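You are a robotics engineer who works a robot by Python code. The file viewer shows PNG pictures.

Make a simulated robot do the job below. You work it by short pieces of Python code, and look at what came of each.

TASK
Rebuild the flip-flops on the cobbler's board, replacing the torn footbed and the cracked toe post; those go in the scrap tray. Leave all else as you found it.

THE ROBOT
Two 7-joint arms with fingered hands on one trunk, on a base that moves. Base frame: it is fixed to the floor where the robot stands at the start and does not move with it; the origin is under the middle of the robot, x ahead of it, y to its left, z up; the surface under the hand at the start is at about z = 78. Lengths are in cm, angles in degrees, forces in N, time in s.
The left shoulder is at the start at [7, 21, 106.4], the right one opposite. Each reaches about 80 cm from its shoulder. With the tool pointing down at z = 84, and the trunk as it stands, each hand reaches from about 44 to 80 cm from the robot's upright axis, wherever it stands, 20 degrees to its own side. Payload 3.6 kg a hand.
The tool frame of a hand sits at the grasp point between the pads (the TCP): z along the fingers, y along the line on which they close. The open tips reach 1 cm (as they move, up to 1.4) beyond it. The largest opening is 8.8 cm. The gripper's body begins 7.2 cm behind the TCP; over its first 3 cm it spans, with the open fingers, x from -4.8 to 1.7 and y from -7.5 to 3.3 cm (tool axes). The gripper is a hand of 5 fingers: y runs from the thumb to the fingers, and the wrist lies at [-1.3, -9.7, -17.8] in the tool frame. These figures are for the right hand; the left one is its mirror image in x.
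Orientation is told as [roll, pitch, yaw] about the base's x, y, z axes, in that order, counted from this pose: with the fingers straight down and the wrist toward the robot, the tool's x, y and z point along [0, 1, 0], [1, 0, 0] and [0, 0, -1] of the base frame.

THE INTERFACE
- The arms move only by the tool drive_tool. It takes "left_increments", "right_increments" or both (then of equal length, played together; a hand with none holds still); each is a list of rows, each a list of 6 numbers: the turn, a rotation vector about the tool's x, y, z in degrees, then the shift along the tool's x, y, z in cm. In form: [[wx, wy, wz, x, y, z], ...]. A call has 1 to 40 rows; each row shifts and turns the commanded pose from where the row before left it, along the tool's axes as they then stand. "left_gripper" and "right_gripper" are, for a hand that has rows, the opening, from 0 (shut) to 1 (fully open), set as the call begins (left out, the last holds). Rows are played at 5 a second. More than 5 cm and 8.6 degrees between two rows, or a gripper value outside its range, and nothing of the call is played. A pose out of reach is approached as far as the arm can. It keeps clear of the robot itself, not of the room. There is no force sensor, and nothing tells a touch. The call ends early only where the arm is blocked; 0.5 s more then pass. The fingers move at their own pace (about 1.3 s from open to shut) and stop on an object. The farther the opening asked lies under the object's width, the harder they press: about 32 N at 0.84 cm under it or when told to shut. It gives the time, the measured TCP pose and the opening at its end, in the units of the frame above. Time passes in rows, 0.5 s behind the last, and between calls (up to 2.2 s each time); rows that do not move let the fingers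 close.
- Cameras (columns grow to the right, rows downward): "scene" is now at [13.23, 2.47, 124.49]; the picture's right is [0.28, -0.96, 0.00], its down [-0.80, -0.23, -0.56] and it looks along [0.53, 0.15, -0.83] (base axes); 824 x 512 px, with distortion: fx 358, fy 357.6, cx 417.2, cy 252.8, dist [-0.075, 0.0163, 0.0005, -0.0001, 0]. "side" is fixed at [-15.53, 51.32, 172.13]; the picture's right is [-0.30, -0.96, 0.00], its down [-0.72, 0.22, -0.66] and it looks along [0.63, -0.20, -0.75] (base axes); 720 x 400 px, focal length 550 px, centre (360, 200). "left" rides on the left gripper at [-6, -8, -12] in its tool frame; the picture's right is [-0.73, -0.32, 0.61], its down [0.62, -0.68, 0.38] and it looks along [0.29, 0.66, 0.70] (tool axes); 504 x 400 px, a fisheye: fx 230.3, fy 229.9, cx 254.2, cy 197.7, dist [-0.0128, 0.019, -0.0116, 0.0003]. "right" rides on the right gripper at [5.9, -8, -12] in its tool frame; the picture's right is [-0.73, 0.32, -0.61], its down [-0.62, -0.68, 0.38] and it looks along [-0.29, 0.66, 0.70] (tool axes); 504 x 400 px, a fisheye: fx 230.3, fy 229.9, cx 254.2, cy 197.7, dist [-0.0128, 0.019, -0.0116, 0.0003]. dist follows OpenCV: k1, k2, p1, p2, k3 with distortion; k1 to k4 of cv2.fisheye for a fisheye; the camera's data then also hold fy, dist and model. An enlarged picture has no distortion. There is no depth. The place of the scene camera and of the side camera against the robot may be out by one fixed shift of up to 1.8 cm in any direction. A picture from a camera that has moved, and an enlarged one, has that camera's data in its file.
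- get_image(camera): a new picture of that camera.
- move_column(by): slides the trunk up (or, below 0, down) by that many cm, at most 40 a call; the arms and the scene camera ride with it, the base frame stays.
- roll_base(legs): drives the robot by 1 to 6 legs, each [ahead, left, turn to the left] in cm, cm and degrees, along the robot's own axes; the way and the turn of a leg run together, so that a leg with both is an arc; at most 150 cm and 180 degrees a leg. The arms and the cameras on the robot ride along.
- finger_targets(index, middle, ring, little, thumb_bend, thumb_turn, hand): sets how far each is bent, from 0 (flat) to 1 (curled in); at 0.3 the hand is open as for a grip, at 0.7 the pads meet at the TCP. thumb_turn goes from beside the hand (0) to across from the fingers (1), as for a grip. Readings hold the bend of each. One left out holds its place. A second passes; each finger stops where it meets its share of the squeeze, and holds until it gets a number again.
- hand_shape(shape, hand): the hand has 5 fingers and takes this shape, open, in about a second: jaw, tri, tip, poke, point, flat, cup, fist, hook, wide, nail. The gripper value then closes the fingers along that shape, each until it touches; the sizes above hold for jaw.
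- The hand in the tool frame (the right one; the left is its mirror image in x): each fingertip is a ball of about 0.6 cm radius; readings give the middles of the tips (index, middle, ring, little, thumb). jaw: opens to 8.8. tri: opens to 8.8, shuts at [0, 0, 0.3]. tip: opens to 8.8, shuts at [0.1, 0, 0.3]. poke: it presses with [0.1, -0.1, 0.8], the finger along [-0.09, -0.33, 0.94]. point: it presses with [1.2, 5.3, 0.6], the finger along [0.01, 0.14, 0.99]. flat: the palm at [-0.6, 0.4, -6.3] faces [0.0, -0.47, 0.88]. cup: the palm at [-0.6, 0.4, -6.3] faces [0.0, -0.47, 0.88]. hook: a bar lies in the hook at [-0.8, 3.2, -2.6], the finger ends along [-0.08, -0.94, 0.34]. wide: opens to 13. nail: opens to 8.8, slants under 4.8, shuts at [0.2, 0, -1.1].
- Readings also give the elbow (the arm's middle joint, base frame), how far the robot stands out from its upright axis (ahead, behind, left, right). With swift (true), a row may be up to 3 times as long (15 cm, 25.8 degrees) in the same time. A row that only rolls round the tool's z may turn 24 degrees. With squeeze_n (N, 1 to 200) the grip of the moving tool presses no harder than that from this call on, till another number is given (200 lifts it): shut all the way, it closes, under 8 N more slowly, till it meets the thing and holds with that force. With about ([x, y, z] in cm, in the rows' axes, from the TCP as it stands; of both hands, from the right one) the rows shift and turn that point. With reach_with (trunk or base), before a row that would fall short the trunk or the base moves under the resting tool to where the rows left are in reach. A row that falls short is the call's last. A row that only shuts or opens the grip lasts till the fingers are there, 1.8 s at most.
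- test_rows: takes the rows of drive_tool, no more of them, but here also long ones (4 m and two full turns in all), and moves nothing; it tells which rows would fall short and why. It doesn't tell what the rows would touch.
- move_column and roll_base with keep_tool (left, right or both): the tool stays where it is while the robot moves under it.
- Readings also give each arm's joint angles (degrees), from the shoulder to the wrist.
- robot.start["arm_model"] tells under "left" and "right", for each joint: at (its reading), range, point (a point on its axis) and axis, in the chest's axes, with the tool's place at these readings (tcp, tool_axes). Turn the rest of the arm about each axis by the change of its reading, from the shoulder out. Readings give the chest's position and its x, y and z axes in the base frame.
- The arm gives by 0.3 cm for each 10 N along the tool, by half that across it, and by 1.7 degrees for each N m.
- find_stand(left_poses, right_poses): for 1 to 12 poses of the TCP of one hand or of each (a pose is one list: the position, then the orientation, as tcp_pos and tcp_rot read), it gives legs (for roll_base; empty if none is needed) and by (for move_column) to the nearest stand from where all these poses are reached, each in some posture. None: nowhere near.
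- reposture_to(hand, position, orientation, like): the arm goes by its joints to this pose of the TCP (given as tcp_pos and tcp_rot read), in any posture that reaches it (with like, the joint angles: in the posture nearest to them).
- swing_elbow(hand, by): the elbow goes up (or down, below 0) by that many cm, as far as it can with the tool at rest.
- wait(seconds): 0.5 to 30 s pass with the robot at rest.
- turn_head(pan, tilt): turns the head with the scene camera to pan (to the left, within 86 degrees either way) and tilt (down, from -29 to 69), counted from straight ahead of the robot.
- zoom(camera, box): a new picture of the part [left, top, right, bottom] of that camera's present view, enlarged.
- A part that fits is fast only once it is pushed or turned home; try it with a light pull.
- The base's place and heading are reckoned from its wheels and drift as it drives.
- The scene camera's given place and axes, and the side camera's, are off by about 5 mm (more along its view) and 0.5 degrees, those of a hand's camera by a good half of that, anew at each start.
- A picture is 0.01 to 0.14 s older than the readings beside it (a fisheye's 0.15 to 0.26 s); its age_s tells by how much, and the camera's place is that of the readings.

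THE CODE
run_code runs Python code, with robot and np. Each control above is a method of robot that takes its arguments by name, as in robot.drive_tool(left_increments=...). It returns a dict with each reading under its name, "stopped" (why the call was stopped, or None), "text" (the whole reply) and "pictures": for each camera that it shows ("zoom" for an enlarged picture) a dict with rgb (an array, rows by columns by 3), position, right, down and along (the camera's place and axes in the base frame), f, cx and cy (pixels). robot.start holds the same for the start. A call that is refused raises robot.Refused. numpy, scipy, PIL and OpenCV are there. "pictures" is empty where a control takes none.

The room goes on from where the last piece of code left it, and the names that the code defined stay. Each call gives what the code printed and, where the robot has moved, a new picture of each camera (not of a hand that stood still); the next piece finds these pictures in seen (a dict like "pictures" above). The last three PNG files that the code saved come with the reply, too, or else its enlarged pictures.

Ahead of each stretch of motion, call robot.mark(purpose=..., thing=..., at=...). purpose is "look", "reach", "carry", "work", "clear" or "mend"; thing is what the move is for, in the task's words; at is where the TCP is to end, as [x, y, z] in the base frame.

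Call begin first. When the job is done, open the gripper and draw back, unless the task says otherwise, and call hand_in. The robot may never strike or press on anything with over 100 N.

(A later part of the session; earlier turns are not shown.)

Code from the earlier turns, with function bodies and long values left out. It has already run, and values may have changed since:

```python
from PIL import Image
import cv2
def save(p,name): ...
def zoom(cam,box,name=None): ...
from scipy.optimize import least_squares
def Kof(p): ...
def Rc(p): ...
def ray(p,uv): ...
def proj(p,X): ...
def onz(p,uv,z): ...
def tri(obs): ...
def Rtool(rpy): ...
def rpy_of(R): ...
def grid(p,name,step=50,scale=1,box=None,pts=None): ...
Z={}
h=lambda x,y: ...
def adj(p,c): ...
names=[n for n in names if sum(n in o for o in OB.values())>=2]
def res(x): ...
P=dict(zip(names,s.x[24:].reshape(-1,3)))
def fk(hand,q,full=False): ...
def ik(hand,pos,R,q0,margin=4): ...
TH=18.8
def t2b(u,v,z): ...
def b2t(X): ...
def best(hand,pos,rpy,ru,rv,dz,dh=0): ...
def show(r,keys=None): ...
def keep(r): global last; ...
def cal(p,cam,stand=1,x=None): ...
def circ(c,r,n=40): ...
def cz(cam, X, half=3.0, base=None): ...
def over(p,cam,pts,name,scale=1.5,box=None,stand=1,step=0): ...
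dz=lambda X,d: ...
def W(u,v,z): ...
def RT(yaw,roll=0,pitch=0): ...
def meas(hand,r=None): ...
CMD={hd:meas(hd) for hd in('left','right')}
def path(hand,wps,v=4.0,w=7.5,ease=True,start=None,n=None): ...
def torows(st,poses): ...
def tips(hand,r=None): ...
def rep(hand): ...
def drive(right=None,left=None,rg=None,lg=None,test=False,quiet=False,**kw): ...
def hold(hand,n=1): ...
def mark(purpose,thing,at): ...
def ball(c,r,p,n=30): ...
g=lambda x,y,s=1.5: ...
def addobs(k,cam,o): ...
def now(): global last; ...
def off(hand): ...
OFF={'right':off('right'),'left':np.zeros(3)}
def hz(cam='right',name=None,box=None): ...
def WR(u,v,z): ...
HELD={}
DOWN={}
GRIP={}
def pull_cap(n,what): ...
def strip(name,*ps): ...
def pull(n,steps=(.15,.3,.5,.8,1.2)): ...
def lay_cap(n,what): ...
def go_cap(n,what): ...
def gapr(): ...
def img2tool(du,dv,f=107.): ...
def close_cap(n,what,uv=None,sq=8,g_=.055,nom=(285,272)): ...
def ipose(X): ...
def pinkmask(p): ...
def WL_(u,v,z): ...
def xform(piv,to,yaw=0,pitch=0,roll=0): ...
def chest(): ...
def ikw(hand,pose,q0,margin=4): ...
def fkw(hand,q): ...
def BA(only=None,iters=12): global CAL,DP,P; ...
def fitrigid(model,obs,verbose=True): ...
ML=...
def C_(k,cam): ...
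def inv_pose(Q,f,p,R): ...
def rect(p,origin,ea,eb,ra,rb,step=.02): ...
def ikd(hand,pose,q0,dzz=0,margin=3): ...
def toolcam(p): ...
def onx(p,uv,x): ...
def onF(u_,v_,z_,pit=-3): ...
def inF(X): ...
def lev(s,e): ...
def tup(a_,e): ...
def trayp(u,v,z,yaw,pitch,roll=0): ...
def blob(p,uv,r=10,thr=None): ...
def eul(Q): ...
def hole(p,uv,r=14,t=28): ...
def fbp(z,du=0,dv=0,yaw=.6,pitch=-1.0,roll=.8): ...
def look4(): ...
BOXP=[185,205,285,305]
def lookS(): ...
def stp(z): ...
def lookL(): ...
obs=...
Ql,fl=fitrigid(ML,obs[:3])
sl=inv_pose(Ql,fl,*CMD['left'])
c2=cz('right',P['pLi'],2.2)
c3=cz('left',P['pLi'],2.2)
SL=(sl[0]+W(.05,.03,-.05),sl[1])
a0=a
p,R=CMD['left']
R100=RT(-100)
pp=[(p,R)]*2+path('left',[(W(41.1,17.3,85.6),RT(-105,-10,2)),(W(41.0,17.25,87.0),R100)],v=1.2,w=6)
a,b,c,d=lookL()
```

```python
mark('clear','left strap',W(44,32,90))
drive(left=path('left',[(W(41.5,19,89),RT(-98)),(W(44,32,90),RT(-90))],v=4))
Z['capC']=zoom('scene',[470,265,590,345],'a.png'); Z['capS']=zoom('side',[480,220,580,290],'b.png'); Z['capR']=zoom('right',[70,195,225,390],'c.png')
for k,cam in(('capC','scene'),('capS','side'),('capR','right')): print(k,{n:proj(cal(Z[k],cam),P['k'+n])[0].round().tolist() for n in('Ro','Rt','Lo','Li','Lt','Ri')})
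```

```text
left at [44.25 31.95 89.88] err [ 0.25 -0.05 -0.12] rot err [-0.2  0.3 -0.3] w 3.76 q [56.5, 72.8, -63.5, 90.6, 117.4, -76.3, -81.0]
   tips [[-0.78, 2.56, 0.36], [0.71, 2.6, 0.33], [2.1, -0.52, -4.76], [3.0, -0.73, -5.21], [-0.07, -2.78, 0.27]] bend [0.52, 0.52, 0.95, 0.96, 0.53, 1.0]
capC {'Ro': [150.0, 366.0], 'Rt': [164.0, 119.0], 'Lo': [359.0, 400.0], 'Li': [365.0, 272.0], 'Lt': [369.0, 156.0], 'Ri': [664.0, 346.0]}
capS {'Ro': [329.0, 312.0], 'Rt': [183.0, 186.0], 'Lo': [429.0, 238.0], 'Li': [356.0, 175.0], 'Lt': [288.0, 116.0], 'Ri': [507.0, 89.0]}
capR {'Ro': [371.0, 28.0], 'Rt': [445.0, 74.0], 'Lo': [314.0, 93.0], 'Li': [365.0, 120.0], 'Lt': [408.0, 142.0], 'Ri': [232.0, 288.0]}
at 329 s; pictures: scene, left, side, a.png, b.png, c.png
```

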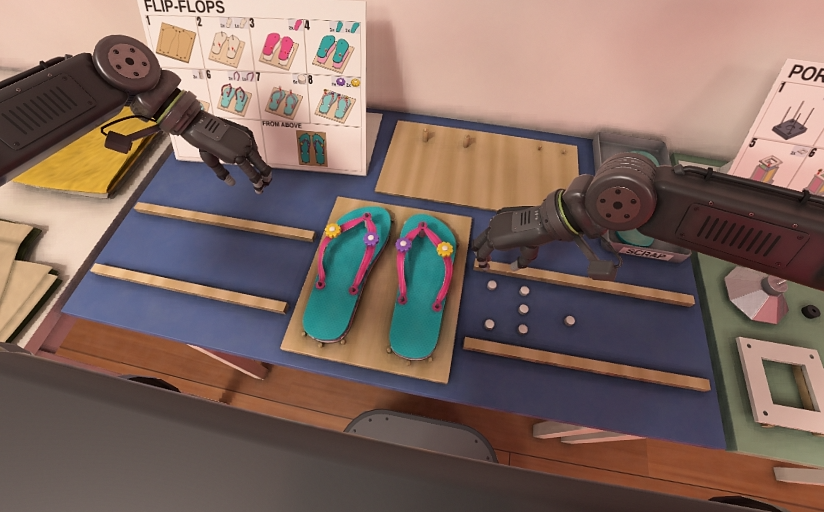

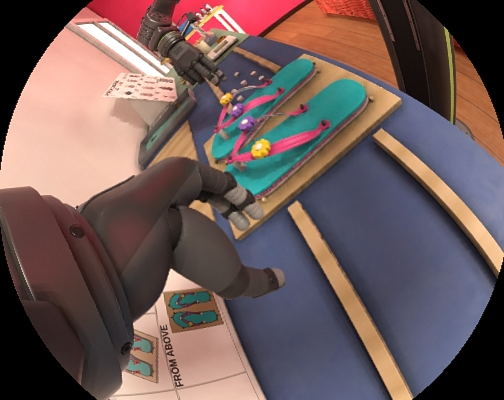

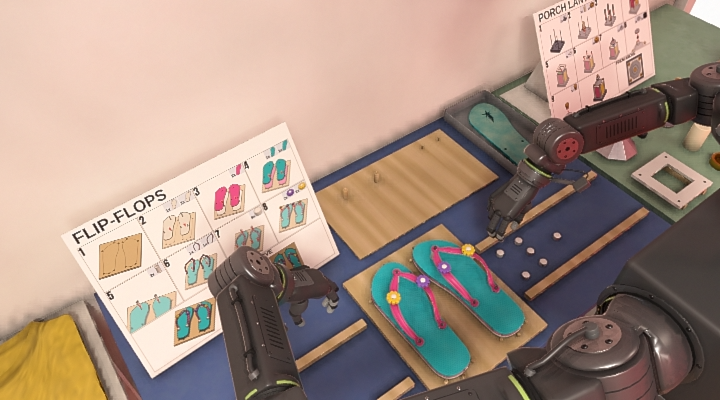

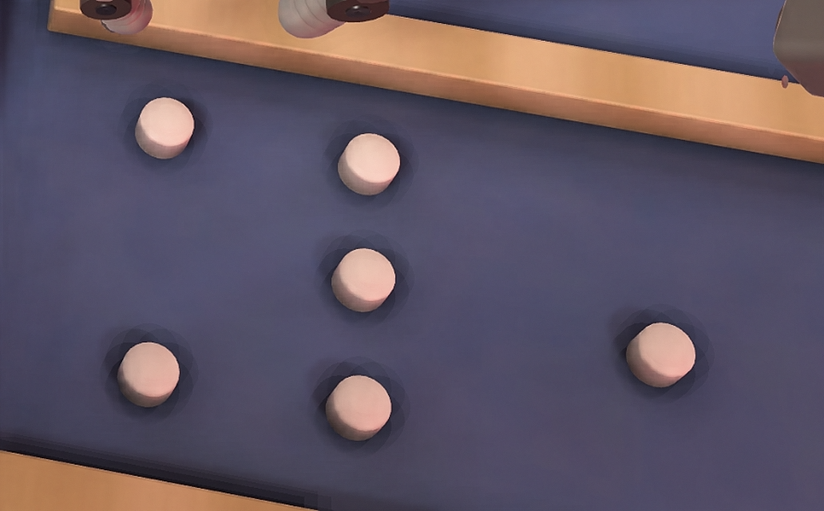

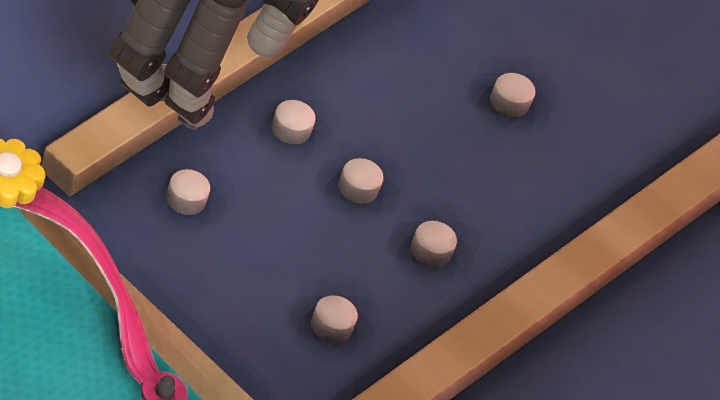

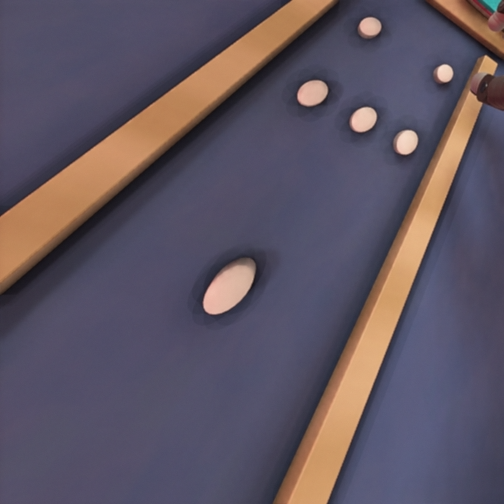

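```python
def capsil(p,uv,r=45):
    im=cv2.GaussianBlur(p['rgb'].astype(float),(0,0),.8); m=((im[...,0]-im[...,2])>-4).astype(np.uint8)
    n,l=cv2.connectedComponents(m); k=l[int(uv[1]),int(uv[0])]; yy,xx=np.nonzero(l==k); return (xx.mean(),yy.mean()),len(xx)
KC={}
for n in('Ro','Rt','Lo','Li','Lt','Ri'):
    oo=[]
    for k,cam in(('capC','scene'),('capS','side'),('capR','right')):
        pc=cal(Z[k],cam); uv,A=capsil(Z[k],proj(pc,dz(P['k'+n],-.1))[0]); oo.append((pc,uv))
    X,e=tri(oo); KC[n]=X; print(n,b2t(dz(X,.46)),e,'old',b2t(P['k'+n]))
for n in DOWN:
    if len(n)==2: print(n,b2t(DOWN[n][0][0]),b2t(DOWN[n][1]['right_tcp_pos']))
Z['p6C']=zoom('scene',[305,200,460,315]); Z['p6S']=zoom('side',[375,235,515,355]); Z['p6L']=zoom('left',[210,75,340,180])
names=['pRo','pRi','pRt','pLo','pLi','pLt']
for k,cam,nm in(('p6C','scene','a.png'),('p6S','side','b.png'),('p6L','left','c.png')):
    grid(Z[k],nm,step=0,scale=2,pts=proj(cal(Z[k],cam),np.array([P[n] for n in names])))
```

```text
Ro [ 32.29 -10.13  78.99] [0.02 0.06 0.05] old [ 32.45 -10.11  78.66]
Rt [39.22 -9.94 79.  ] [0.01 0.05 0.05] old [39.38 -9.87 78.68]
Lo [ 32.42 -15.39  79.01] [0.03 0.07 0.06] old [ 32.55 -15.35  78.69]
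Li [ 35.87 -15.37  79.02] [0.03 0.06 0.06] old [ 36.02 -15.35  78.67]
Lt [ 39.19 -15.37  79.03] [0.02 0.05 0.06] old [ 39.34 -15.3   78.7 ]
Ri [ 35.27 -22.9   79.03] [0.04 0.07 0.06] old [ 35.47 -22.9   78.68]
Traceback (most recent call last):
  File "code151", line 11, in <module>
    if len(n)==2: print(n,b2t(DOWN[n][0][0]),b2t(DOWN[n][1]['right_tcp_pos']))
                                                 ~~~~~~~~~~^^^^^^^^^^^^^^^^^
TypeError: 'NoneType' object is not subscriptable
at 329 s; pictures: none, as the robot has not moved
```

```python
for n in DOWN:
    if len(n)==2 and DOWN[n][1]: print(n,b2t(DOWN[n][0][0]),b2t(DOWN[n][1]['right_tcp_pos']))
Z['p6C']=zoom('scene',[305,200,460,315]); Z['p6S']=zoom('side',[375,235,515,355]); Z['p6L']=zoom('left',[210,75,340,180])
names=['pRo','pRi','pRt','pLo','pLi','pLt']
for k,cam,nm in(('p6C','scene','a.png'),('p6S','side','b.png'),('p6L','left','c.png')):
    grid(Z[k],nm,step=0,scale=2,pts=proj(cal(Z[k],cam),np.array([P[n] for n in names])))
```

```text
Ri [36.12 -9.85 78.88] [35.85 -9.97 79.04]
Rt [39.43 -9.8  78.84] [39.2  -9.93 79.13]
Lt [ 39.47 -15.3   78.84] [ 39.14 -15.48  79.08]
Li [ 36.17 -15.3   78.84] [ 35.9  -15.43  78.98]
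Lo [ 32.67 -15.3   78.84] [ 32.6  -15.65  79.11]
at 329 s; pictures: a.png, b.png, c.png
```

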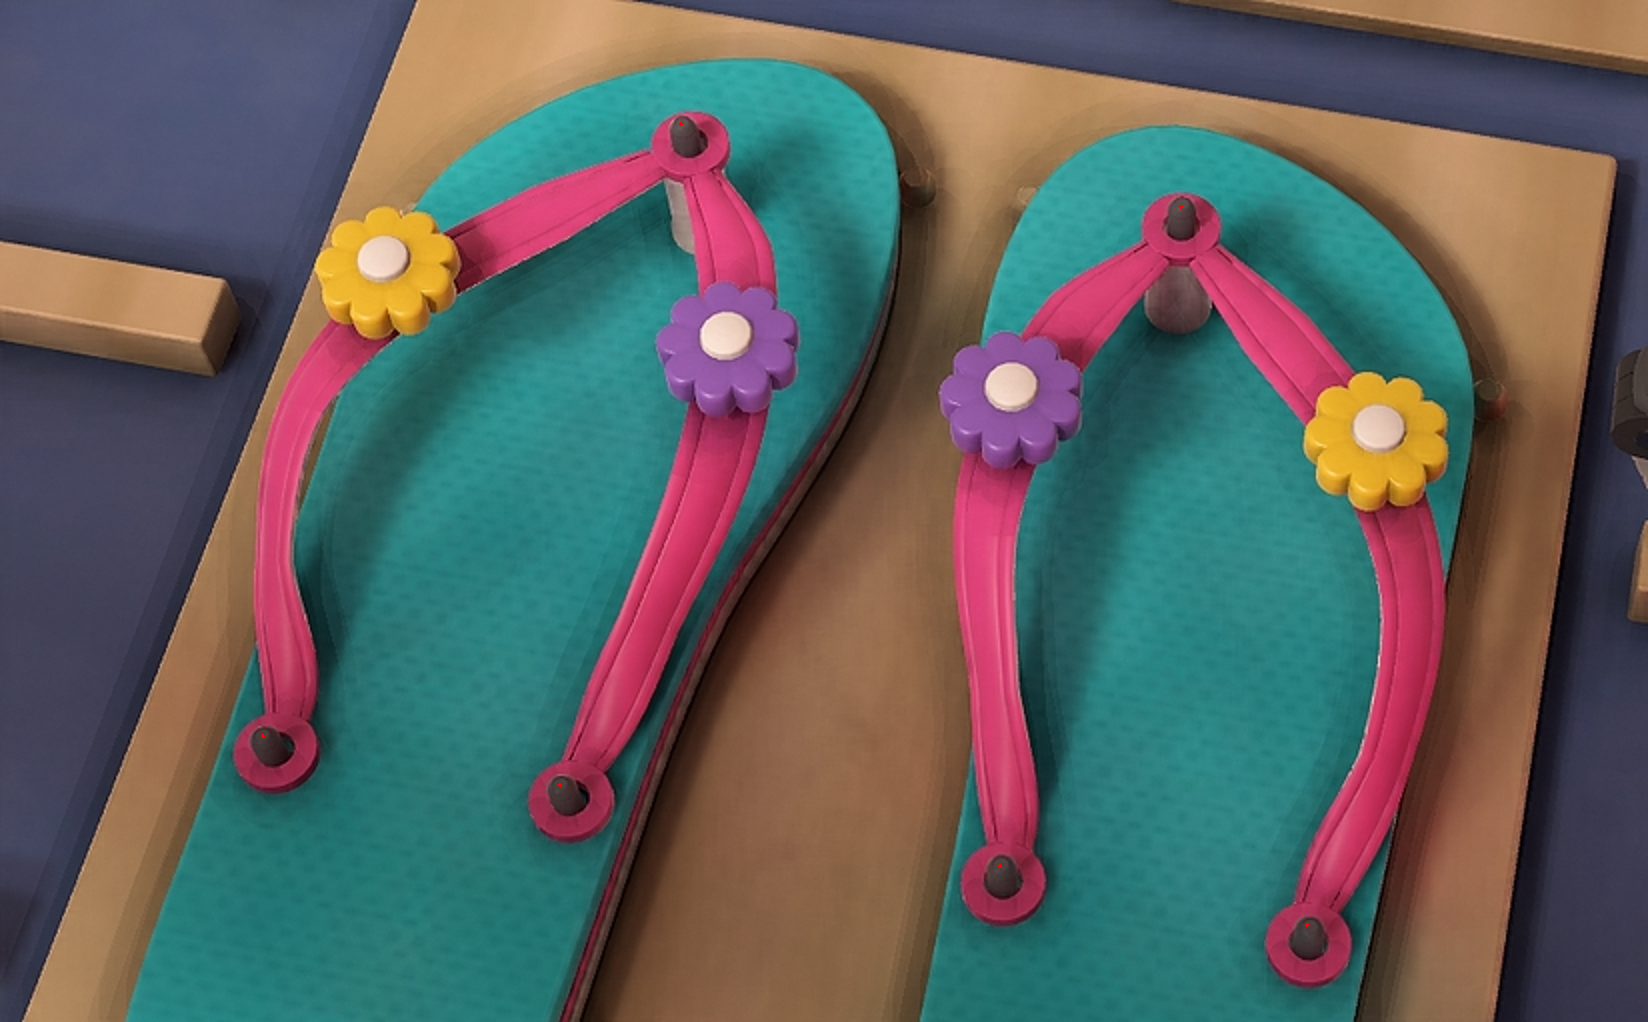

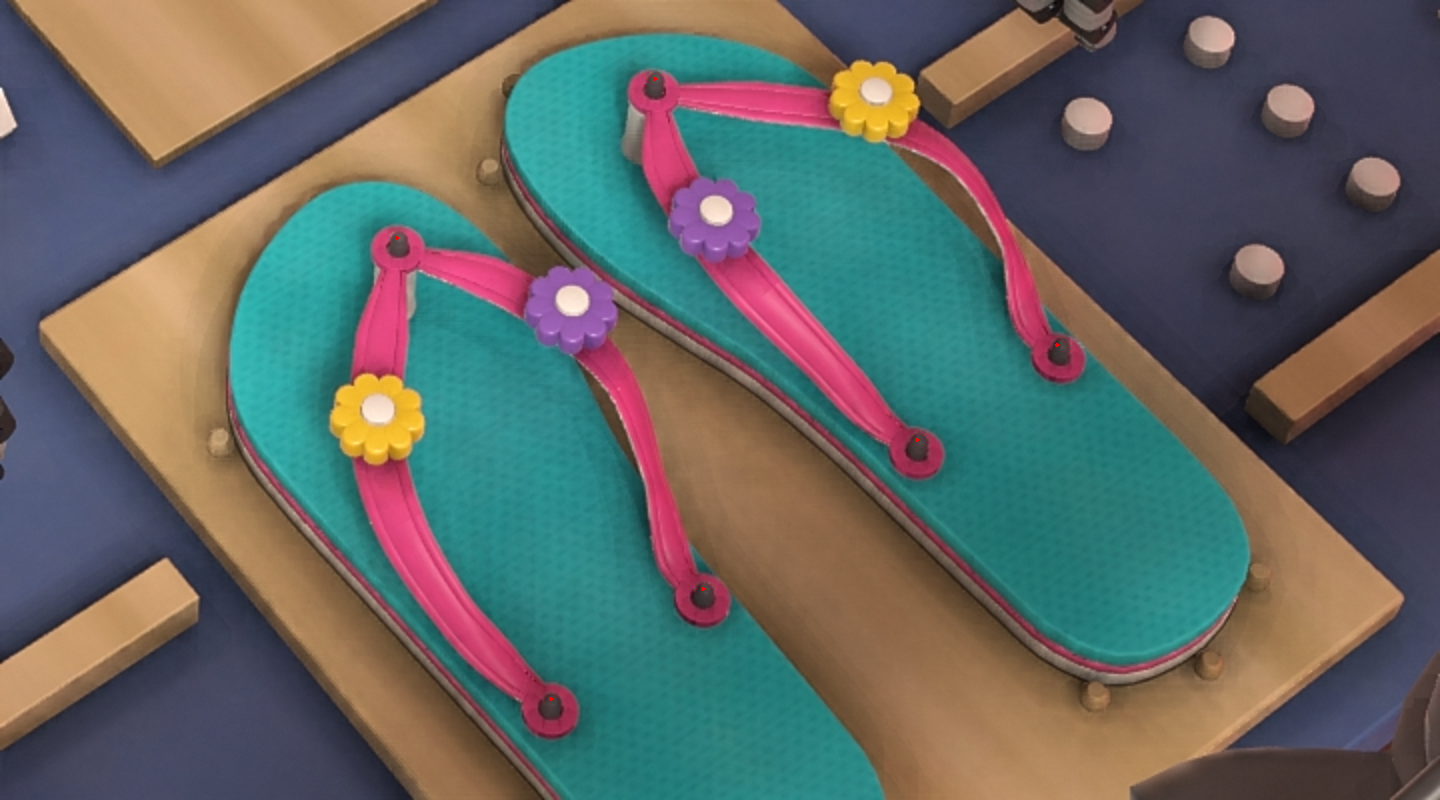

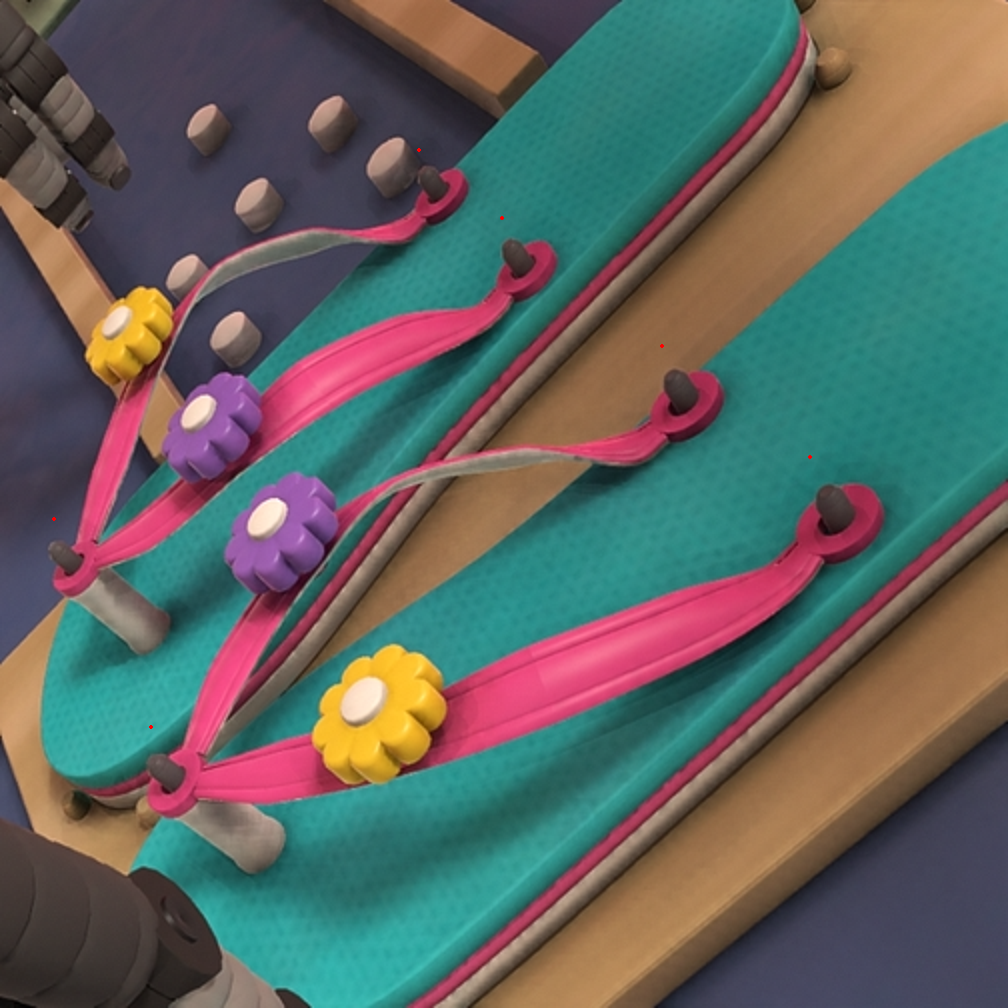

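```python
R90=RT(90); k=b2t(KC['Rt']); GK=W(k[0]+.21,k[1]+.14,78.72)
mark('reach','cap for the right toe pin',GK+OFF['right'])
drive(right=path('right',[(dz(GK,2),R90)],v=2.5)+[(dz(GK,e),R90) for e in(.9,.25,0)])
n=hz(); strip('a.png',n,GRIP['Rt'][2],HELD['Rt']); l=zoom('scene',[465,255,525,305],'b.png'); print([b2t(x) for x in tips('right')[[0,1,4]]])
```

```text
right at [39.16 -9.97 78.96] err [-0.27 -0.17  0.24] rot err [0. 0. 0.] w 2.98 q [68.0, 46.6, -100.3, 109.9, 86.0, -37.8, -33.4]
   tips [[0.69, 1.96, 0.3], [-0.67, 1.97, 0.3], [-2.05, -0.62, -4.7], [-3.12, -0.68, -5.25], [0.0, -2.04, 0.18]] bend [0.57, 0.57, 0.95, 0.96, 0.56, 1.0]
[array([38.47, -8.01, 78.66]), array([39.83, -8.  , 78.66]), array([ 39.16, -12.01,  78.78])]
at 330 s; pictures: scene, right, side, a.png, b.png
```

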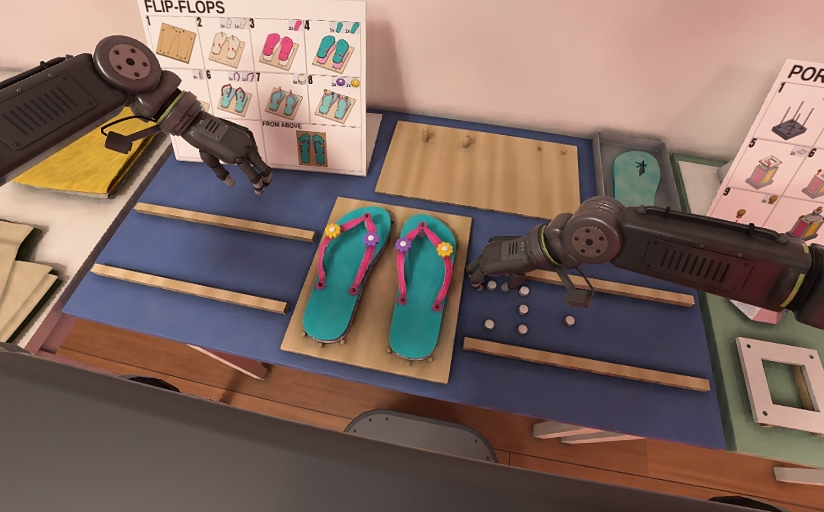

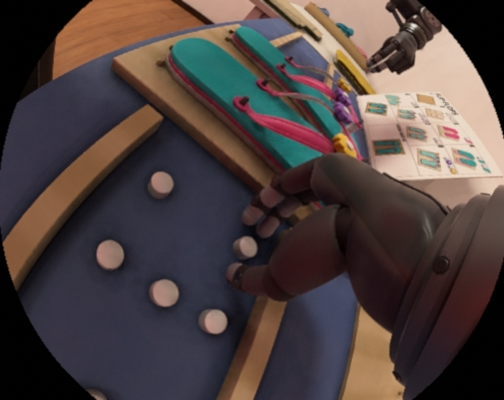

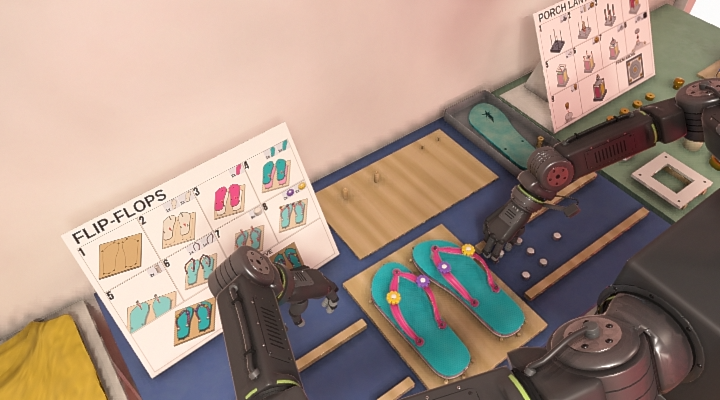

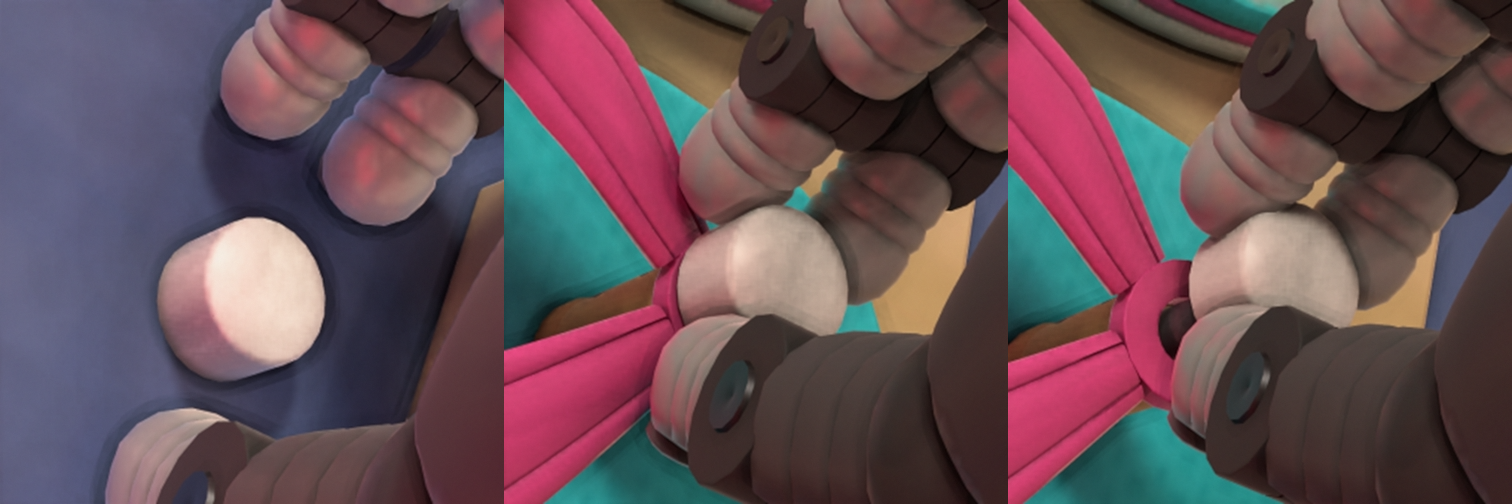

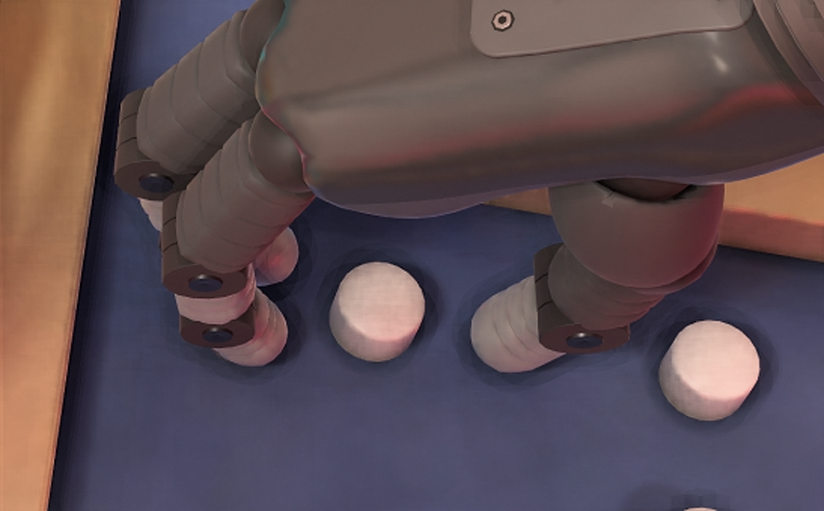

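```python
GK=dz(GK,-.22)+R90@np.array([0,-.03,0])
drive(right=[(GK,R90)]*5,rg=.055,squeeze_n=8); g1=hz()
mark('carry','cap for the right toe pin',P['Rt'])
drive(right=[(dz(GK,e),R90) for e in(.4,1.3,2.8)],quiet=True); g2=hz(); strip('a.png',g1,g2,HELD['Rt']); print(gapr())
```

```text
right at [39.27 -9.97 78.91] err [-0.15 -0.14  0.41] rot err [-0.  -0.1 -0.1] w 1.1 q [67.9, 46.6, -100.2, 109.6, 86.1, -37.8, -33.7]
   tips [[0.77, 0.89, 0.32], [-0.66, 0.96, 0.28], [-2.1, -0.62, -5.19], [-2.99, -0.69, -5.66], [0.17, -1.11, 0.24]] bend [0.69, 0.67, 1.0, 1.0, 0.64, 1.0]
1.9700000000000002
at 333 s; pictures: scene, right, side, a.png
```

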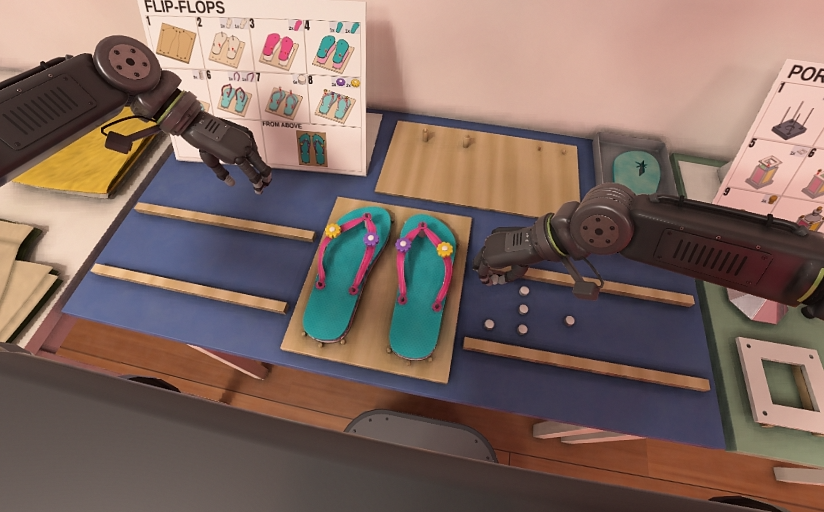

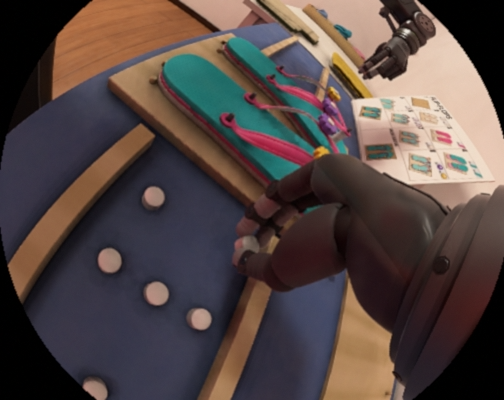

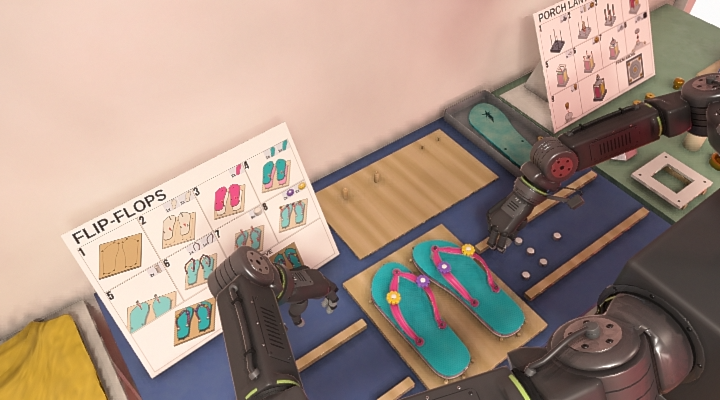

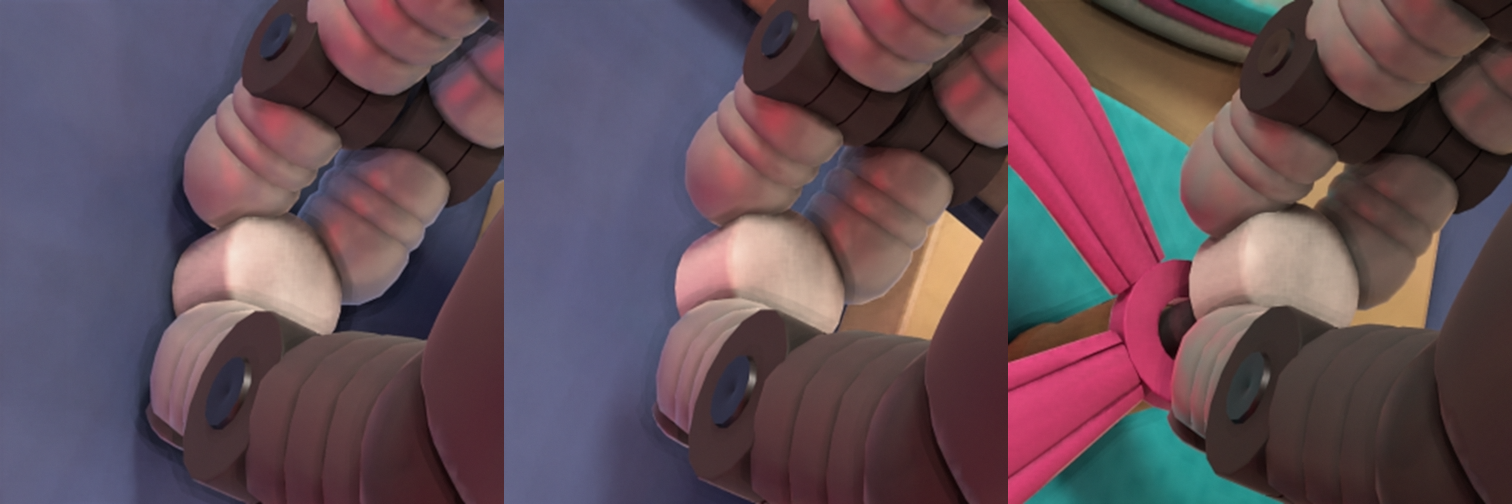

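```python
def over_pin(n,du=0,dv=0,hov=1.3,seat=None):
    S=seat or GRIP[n][0]; s=b2t(S[0])+[du,dv,0]; c=b2t(CMD['right'][0]); d=s[:2]-c[:2]
    top=87.6 if n[1]=='t' else 84.6
    w=[(W(*(c[:2]+.22*d),top-.8),None),(W(*(c[:2]+.88*d),top),S[1]),(W(s[0],s[1],s[2]+hov+.7),S[1])]
    return path('right',w,v=3.6)+[(W(s[0],s[1],s[2]+hov),S[1])]
def look_cap(n):
    X=dz(P['p'+n],.4)
    return hz(box=BOXP),cz('scene',X,2.2),cz('side',X,2.2),cz('left',X,2.4)
def show_cap(v):
    strip('a.png',v[0],v[3]); save(v[1],'b.png'); save(v[2],'c.png')
drive(right=over_pin('Rt',0,-.05)); v=look_cap('Rt'); show_cap(v)
```

```text
right at [45.44  3.22 85.93] err [-0.21 -0.12  0.15] rot err [-0.16  0.23 -0.  ] w 1.1 q [76.7, 24.0, -96.2, 97.6, 80.1, -43.6, -6.2]
   tips [[0.77, 0.89, 0.32], [-0.66, 0.96, 0.28], [-2.11, -0.49, -5.48], [-3.02, -0.47, -5.94], [0.09, -1.08, 0.21]] bend [0.68, 0.67, 1.0, 1.0, 0.64, 1.0]
at 335 s; pictures: scene, right, side, a.png, b.png, c.png
```

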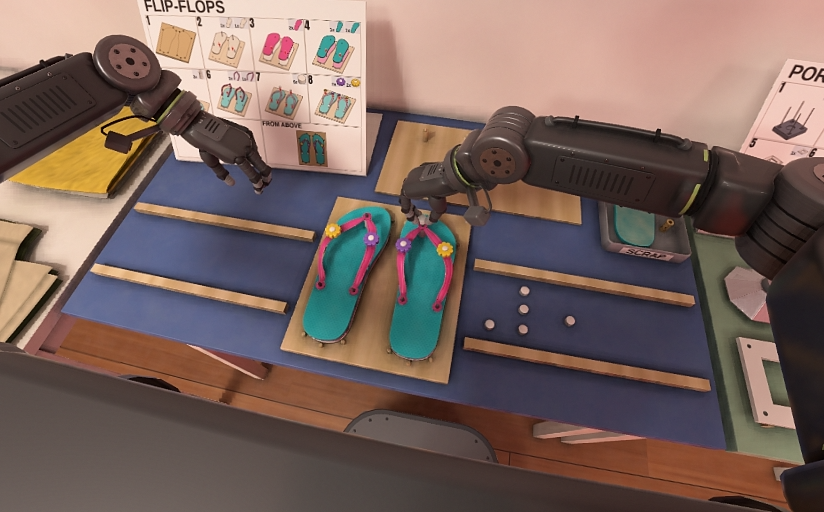

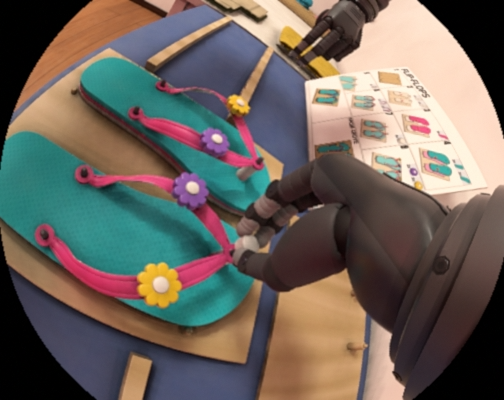

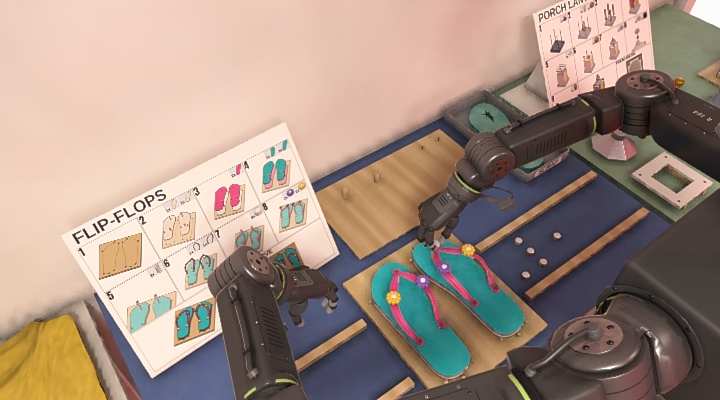

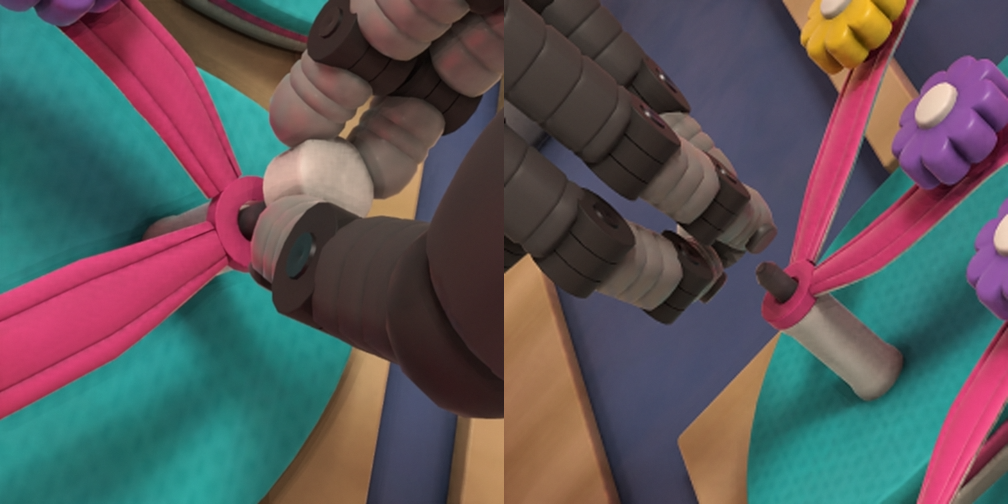

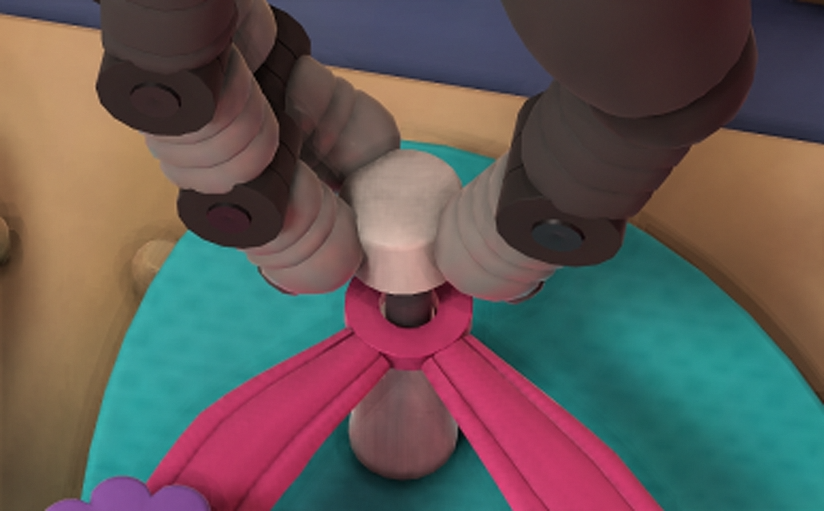

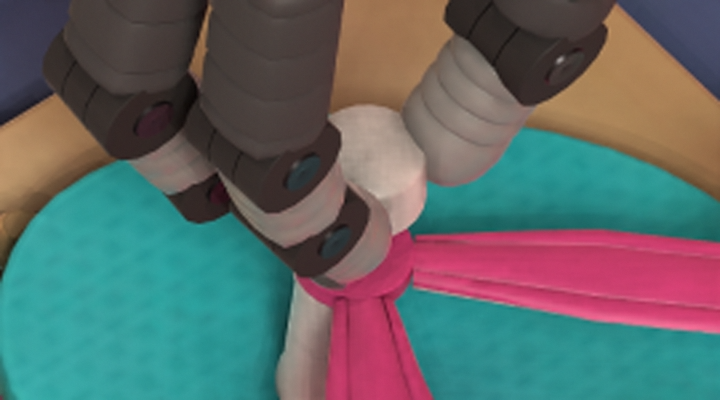

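```python
CAMS=['right','scene','side','left']
# eyelet centres from the reference pictures
EY={}
for n,qc,qs in(('Ro',(1308,941),(1059,357)),('Ri',(1003,880),(917,450)),('Rt',(1182,229),(654,91)),('Lo',(276,749),(551,708)),('Li',(571,797),(703,598)),('Lt',(691,144),(398,247))):
    zz=83.68 if n[1]=='t' else 81.07
    X1=onz(cal(Z['p6C'],'scene'),h(*qc),zz); X2=onz(cal(Z['p6S'],'side'),h(*qs),zz); EY[n]=(2*X1+X2)/3; print(n,b2t(X1),b2t(X2),b2t(P['p'+n]))
def fitcap(n,v,picks,z0,HC=.85,RC=.75,RE=.71,show=True):
    pcs=[cal(p,c) for p,c in zip(v,CAMS)]; sg=[.15,.025,.025,.5]
    def cam(i,x):
        q=dict(pcs[i]); q['position']=q['position']+x[5+2*i]*q['right']+x[6+2*i]*q['down']; return q
    def ax(x): a=np.array([x[3],x[4],1.]); return a/np.linalg.norm(a)
    def res(x):
        r=[]; a=ax(x)
        for i,kind,pts in picks:
            q=cam(i,x); d=ray(q,pts)
            c,nn,R_={'t':(x[:3]+a*HC/2,a,RC),'b':(x[:3]-a*HC/2,a,RC),'e':(EY[n],np.array([0,0,1.]),RE)}[kind]
            t=((c-q['position'])@nn)/(d@nn); X=q['position']+d*t[:,None]; r+=list((np.linalg.norm(X-c,axis=1)-R_)/.03)
        return np.r_[r,x[3:5]/.08,x[5:]/np.repeat(sg,2),(x[2]-z0)/.2]
    s=least_squares(res,np.r_[P['p'+n][:2],z0,np.zeros(10)]); x=s.x; a=ax(x); bot=x[:3]-a*HC/2; top=x[:3]+a*HC/2
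    d=b2t(bot-P['p'+n]); print('bottom - pin tip',d,'tilt(u,v) deg',np.degrees(b2t(a)[:2]).round(1),'top',b2t(top),'rms',np.sqrt(np.mean(s.fun**2)).round(2),'cam',x[5:].round(2))
    if show:
        e1=np.cross(a,[0,1,0]); e1/=np.linalg.norm(e1); e2=np.cross(a,e1); t=np.linspace(0,6.283,36)[:,None]; ring=RC*(np.cos(t)*e1+np.sin(t)*e2)
        pts=np.vstack([top+ring,bot+ring,circ(EY[n],RE,24),P['p'+n][None]]); ims=[]
        for i in range(3):
            grid(v[i],'t.png',step=0,scale=504/v[i]['rgb'].shape[0],pts=proj(cam(i,x),pts)); im=np.array(Image.open('t.png')); w=im.shape[1]; ims.append(im[:504,(w-504)//2:(w+504)//2])
        strip('a.png',*ims)
    return d
d=fitcap('Rt',v,[(1,'t',[(402,149),(365,162),(440,161),(400,248),(425,244),(378,244)]),(1,'b',[(400,294),(370,286),(432,287)]),(1,'e',[(345,312),(473,315),(408,359),(365,345),(452,345)]),
 (2,'t',[(370,104),(400,114),(424,150),(415,187),(385,198),(340,112)]),(2,'b',[(424,205),(405,230)]),
 (0,'t',[(330,140),(360,155),(374,185),(366,215),(302,165),(304,190)]),(0,'b',[(264,180),(272,160)]),(0,'e',[(245,176),(222,195),(217,222),(228,252)])],85.35)
```

```text
Ro [32.81 -1.48 81.07] [32.73 -1.61 81.07] [32.82 -1.43 81.79]
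Ri [32.92  4.01 81.07] [32.89  3.85 81.07] [32.87  4.04 81.81]
Rt [45.44  3.14 83.68] [45.48  3.09 83.68] [45.47  3.17 84.37]
Lo [32.9  17.47 81.07] [32.86 17.37 81.07] [32.81 17.5  81.81]
Li [33.   11.97 81.07] [32.94 11.87 81.07] [32.89 12.03 81.8 ]
Lt [45.57 12.76 83.68] [45.6  12.69 83.68] [45.51 12.85 84.39]
bottom - pin tip [-0.06  0.    0.59] tilt(u,v) deg [6.1 4.1] top [45.5   3.24 85.8 ] rms 1.22 cam [-0.11 -0.05  0.01 -0.01 -0.04 -0.04  0.    0.  ]
at 335 s; pictures: t.png, a.png
```

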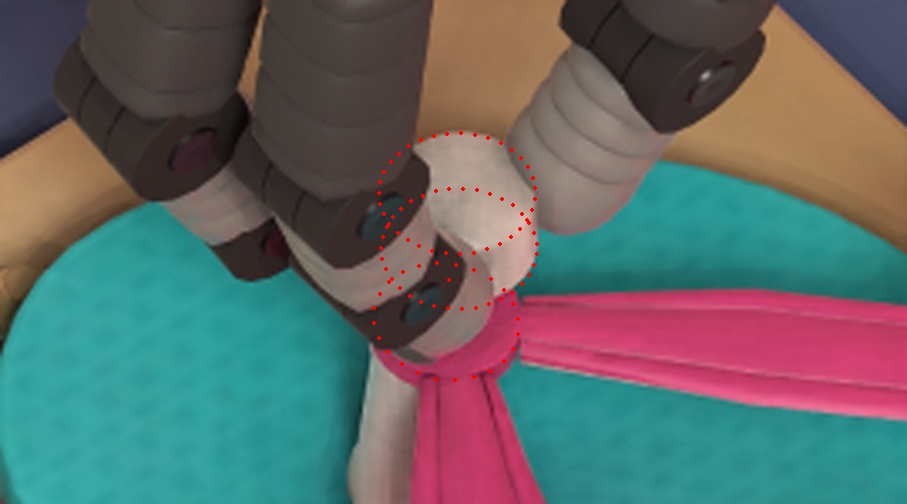

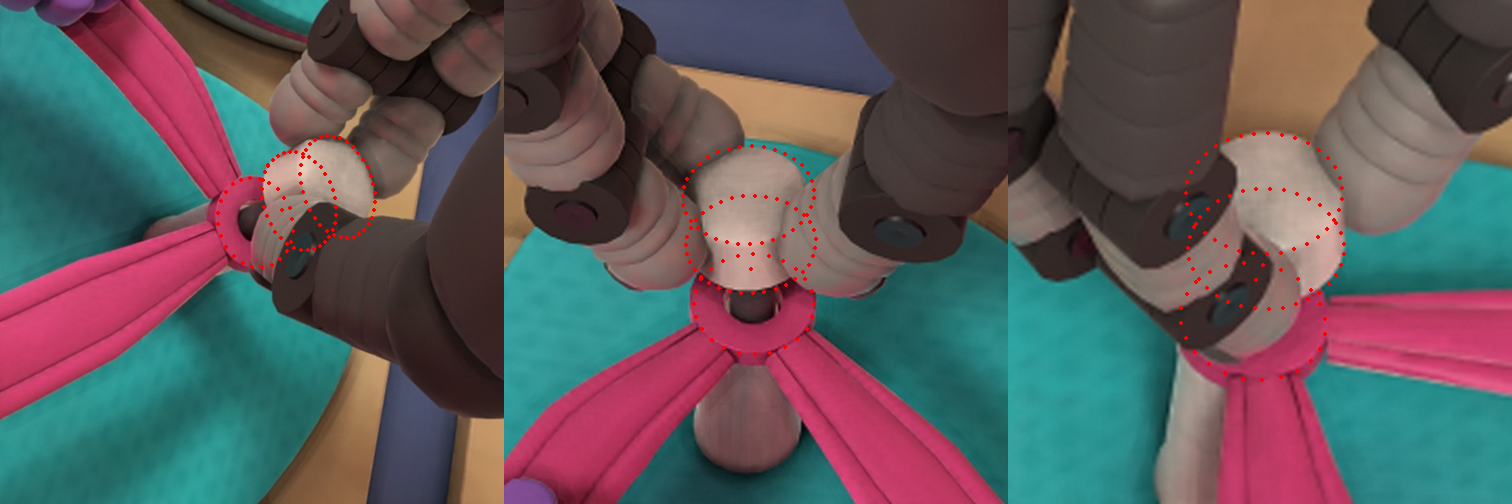

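```python
pn=cal(n if isinstance(n,dict) else hz(),'right') if False else None
zc=zoom('scene',[508,280,540,302],'b.png'); zs=zoom('side',[505,228,533,252],'c.png')
PK=[(1,'t',[(402,149),(365,162),(440,161),(400,248),(425,244),(378,244)]),(1,'b',[(400,294),(370,286),(432,287)]),(1,'e',[(345,312),(473,315),(408,359),(365,345),(452,345)]),
 (2,'t',[(370,104),(400,114),(424,150),(415,187),(385,198),(340,112)]),(2,'b',[(424,205),(405,230)]),
 (0,'t',[(330,140),(360,155),(374,185),(366,215),(302,165),(304,190)]),(0,'b',[(264,180),(272,160)]),(0,'e',[(245,176),(222,195),(217,222),(228,252)])]
for RC in(.68,.7,.72,.75):
    for HC in(.8,.9,1.0): print(RC,HC,end=' '); fitcap('Rt',v,PK,85.35,HC=HC,RC=RC,show=False)
```

```text
0.68 0.8 bottom - pin tip [-0.14 -0.01  0.79] tilt(u,v) deg [1.8 4.5] top [45.35  3.22 85.96] rms 0.97 cam [-0.11 -0.05  0.01 -0.01 -0.02 -0.04  0.    0.  ]
0.68 0.9 bottom - pin tip [-0.11 -0.02  0.68] tilt(u,v) deg [0.8 4.2] top [45.37  3.22 85.95] rms 0.82 cam [-0.11 -0.05  0.01 -0.01 -0.03 -0.04  0.    0.  ]
0.68 1.0 bottom - pin tip [-0.07 -0.02  0.58] tilt(u,v) deg [-0.8  4.1] top [45.39  3.23 85.95] rms 0.97 cam [-0.11 -0.05  0.01 -0.   -0.04 -0.04  0.    0.  ]
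0.7 0.8 bottom - pin tip [-0.13 -0.01  0.75] tilt(u,v) deg [3.2 4.5] top [45.39  3.23 85.92] rms 0.89 cam [-0.11 -0.05  0.01 -0.01 -0.03 -0.04  0.    0.  ]
0.7 0.9 bottom - pin tip [-0.09 -0.01  0.64] tilt(u,v) deg [1.9 4.5] top [45.41  3.23 85.91] rms 0.89 cam [-0.11 -0.05  0.01 -0.   -0.03 -0.04  0.    0.  ]
0.7 1.0 bottom - pin tip [-0.05 -0.02  0.54] tilt(u,v) deg [0.1 4.6] top [45.42  3.23 85.9 ] rms 1.15 cam [-0.11 -0.05  0.01 -0.   -0.04 -0.04  0.    0.  ]
0.72 0.8 bottom - pin tip [-0.11 -0.01  0.71] tilt(u,v) deg [4.6 4.4] top [45.42  3.23 85.88] rms 0.9 cam [-0.11 -0.05  0.01 -0.01 -0.03 -0.04  0.    0.  ]
0.72 0.9 bottom - pin tip [-0.07 -0.01  0.6 ] tilt(u,v) deg [3.1 4.6] top [45.45  3.23 85.86] rms 1.06 cam [-0.11 -0.05  0.01 -0.   -0.04 -0.04  0.    0.  ]
0.72 1.0 bottom - pin tip [-0.02 -0.02  0.49] tilt(u,v) deg [1. 5.] top [45.46  3.24 85.86] rms 1.4 cam [-0.11 -0.04  0.01  0.   -0.05 -0.04  0.    0.  ]
0.75 0.8 bottom - pin tip [-0.08  0.    0.65] tilt(u,v) deg [6.8 4.1] top [45.48  3.23 85.82] rms 1.08 cam [-0.11 -0.05  0.01 -0.01 -0.04 -0.04  0.    0.  ]
0.75 0.9 bottom - pin tip [-0.04 -0.    0.53] tilt(u,v) deg [5.1 4.4] top [45.51  3.24 85.8 ] rms 1.41 cam [-0.11 -0.04  0.01 -0.   -0.05 -0.04  0.    0.  ]
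0.75 1.0 bottom - pin tip [ 0.01 -0.02  0.42] tilt(u,v) deg [2.6 5.5] top [45.53  3.25 85.79] rms 1.82 cam [-0.11 -0.04  0.01  0.   -0.05 -0.05  0.    0.  ]
at 335 s; pictures: b.png, c.png
```

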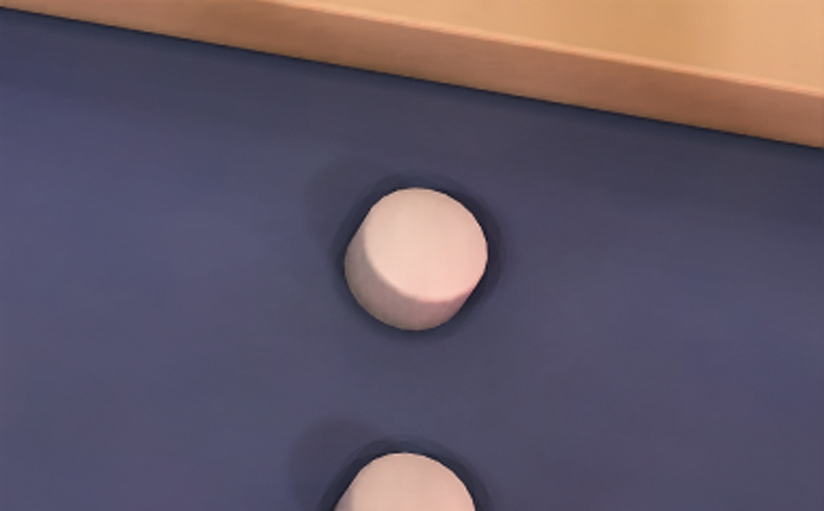

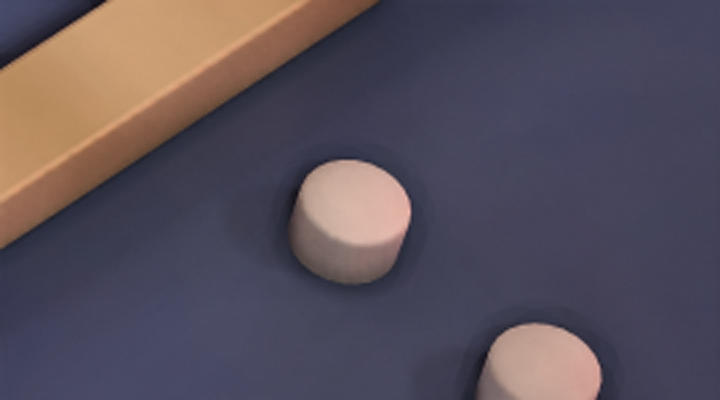

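```python
def press_cap(n,d,tilt=(0,0),extra=.3,steps=None):
    pin=b2t(P['p'+n]); base=CMD['right']; piv=pin+d; ze=83.68 if n[1]=='t' else 81.07
    f=lambda z: xform(piv,(pin[0],pin[1],z),0,-tilt[0],tilt[1])(*base)
    zs=[pin[2]+.3,pin[2]+.05,pin[2]-.2,ze+.25,ze,ze-extra/2,ze-extra]
    mark('work','cap',f(ze)[0]+OFF['right'])
    drive(right=[f(z) for z in zs]); return f
fz=press_cap('Rt',np.array([-.09,-.01,.65]),(1,3)); v2=look_cap('Rt'); show_cap(v2)
```

```text
right at [45.64  3.14 84.55] err [-0.09 -0.17  0.4 ] rot err [-0.02  0.07  0.06] w 0.98 q [73.9, 25.3, -96.0, 97.3, 78.5, -39.4, -8.3]
   tips [[0.8, 0.65, 0.18], [-0.79, 0.57, 0.18], [-2.1, -0.4, -5.51], [-3.16, -0.48, -5.91], [0.05, -0.74, 0.18]] bend [0.7, 0.7, 1.0, 1.0, 0.66, 1.0]
at 337 s; pictures: scene, right, side, a.png, b.png, c.png
```

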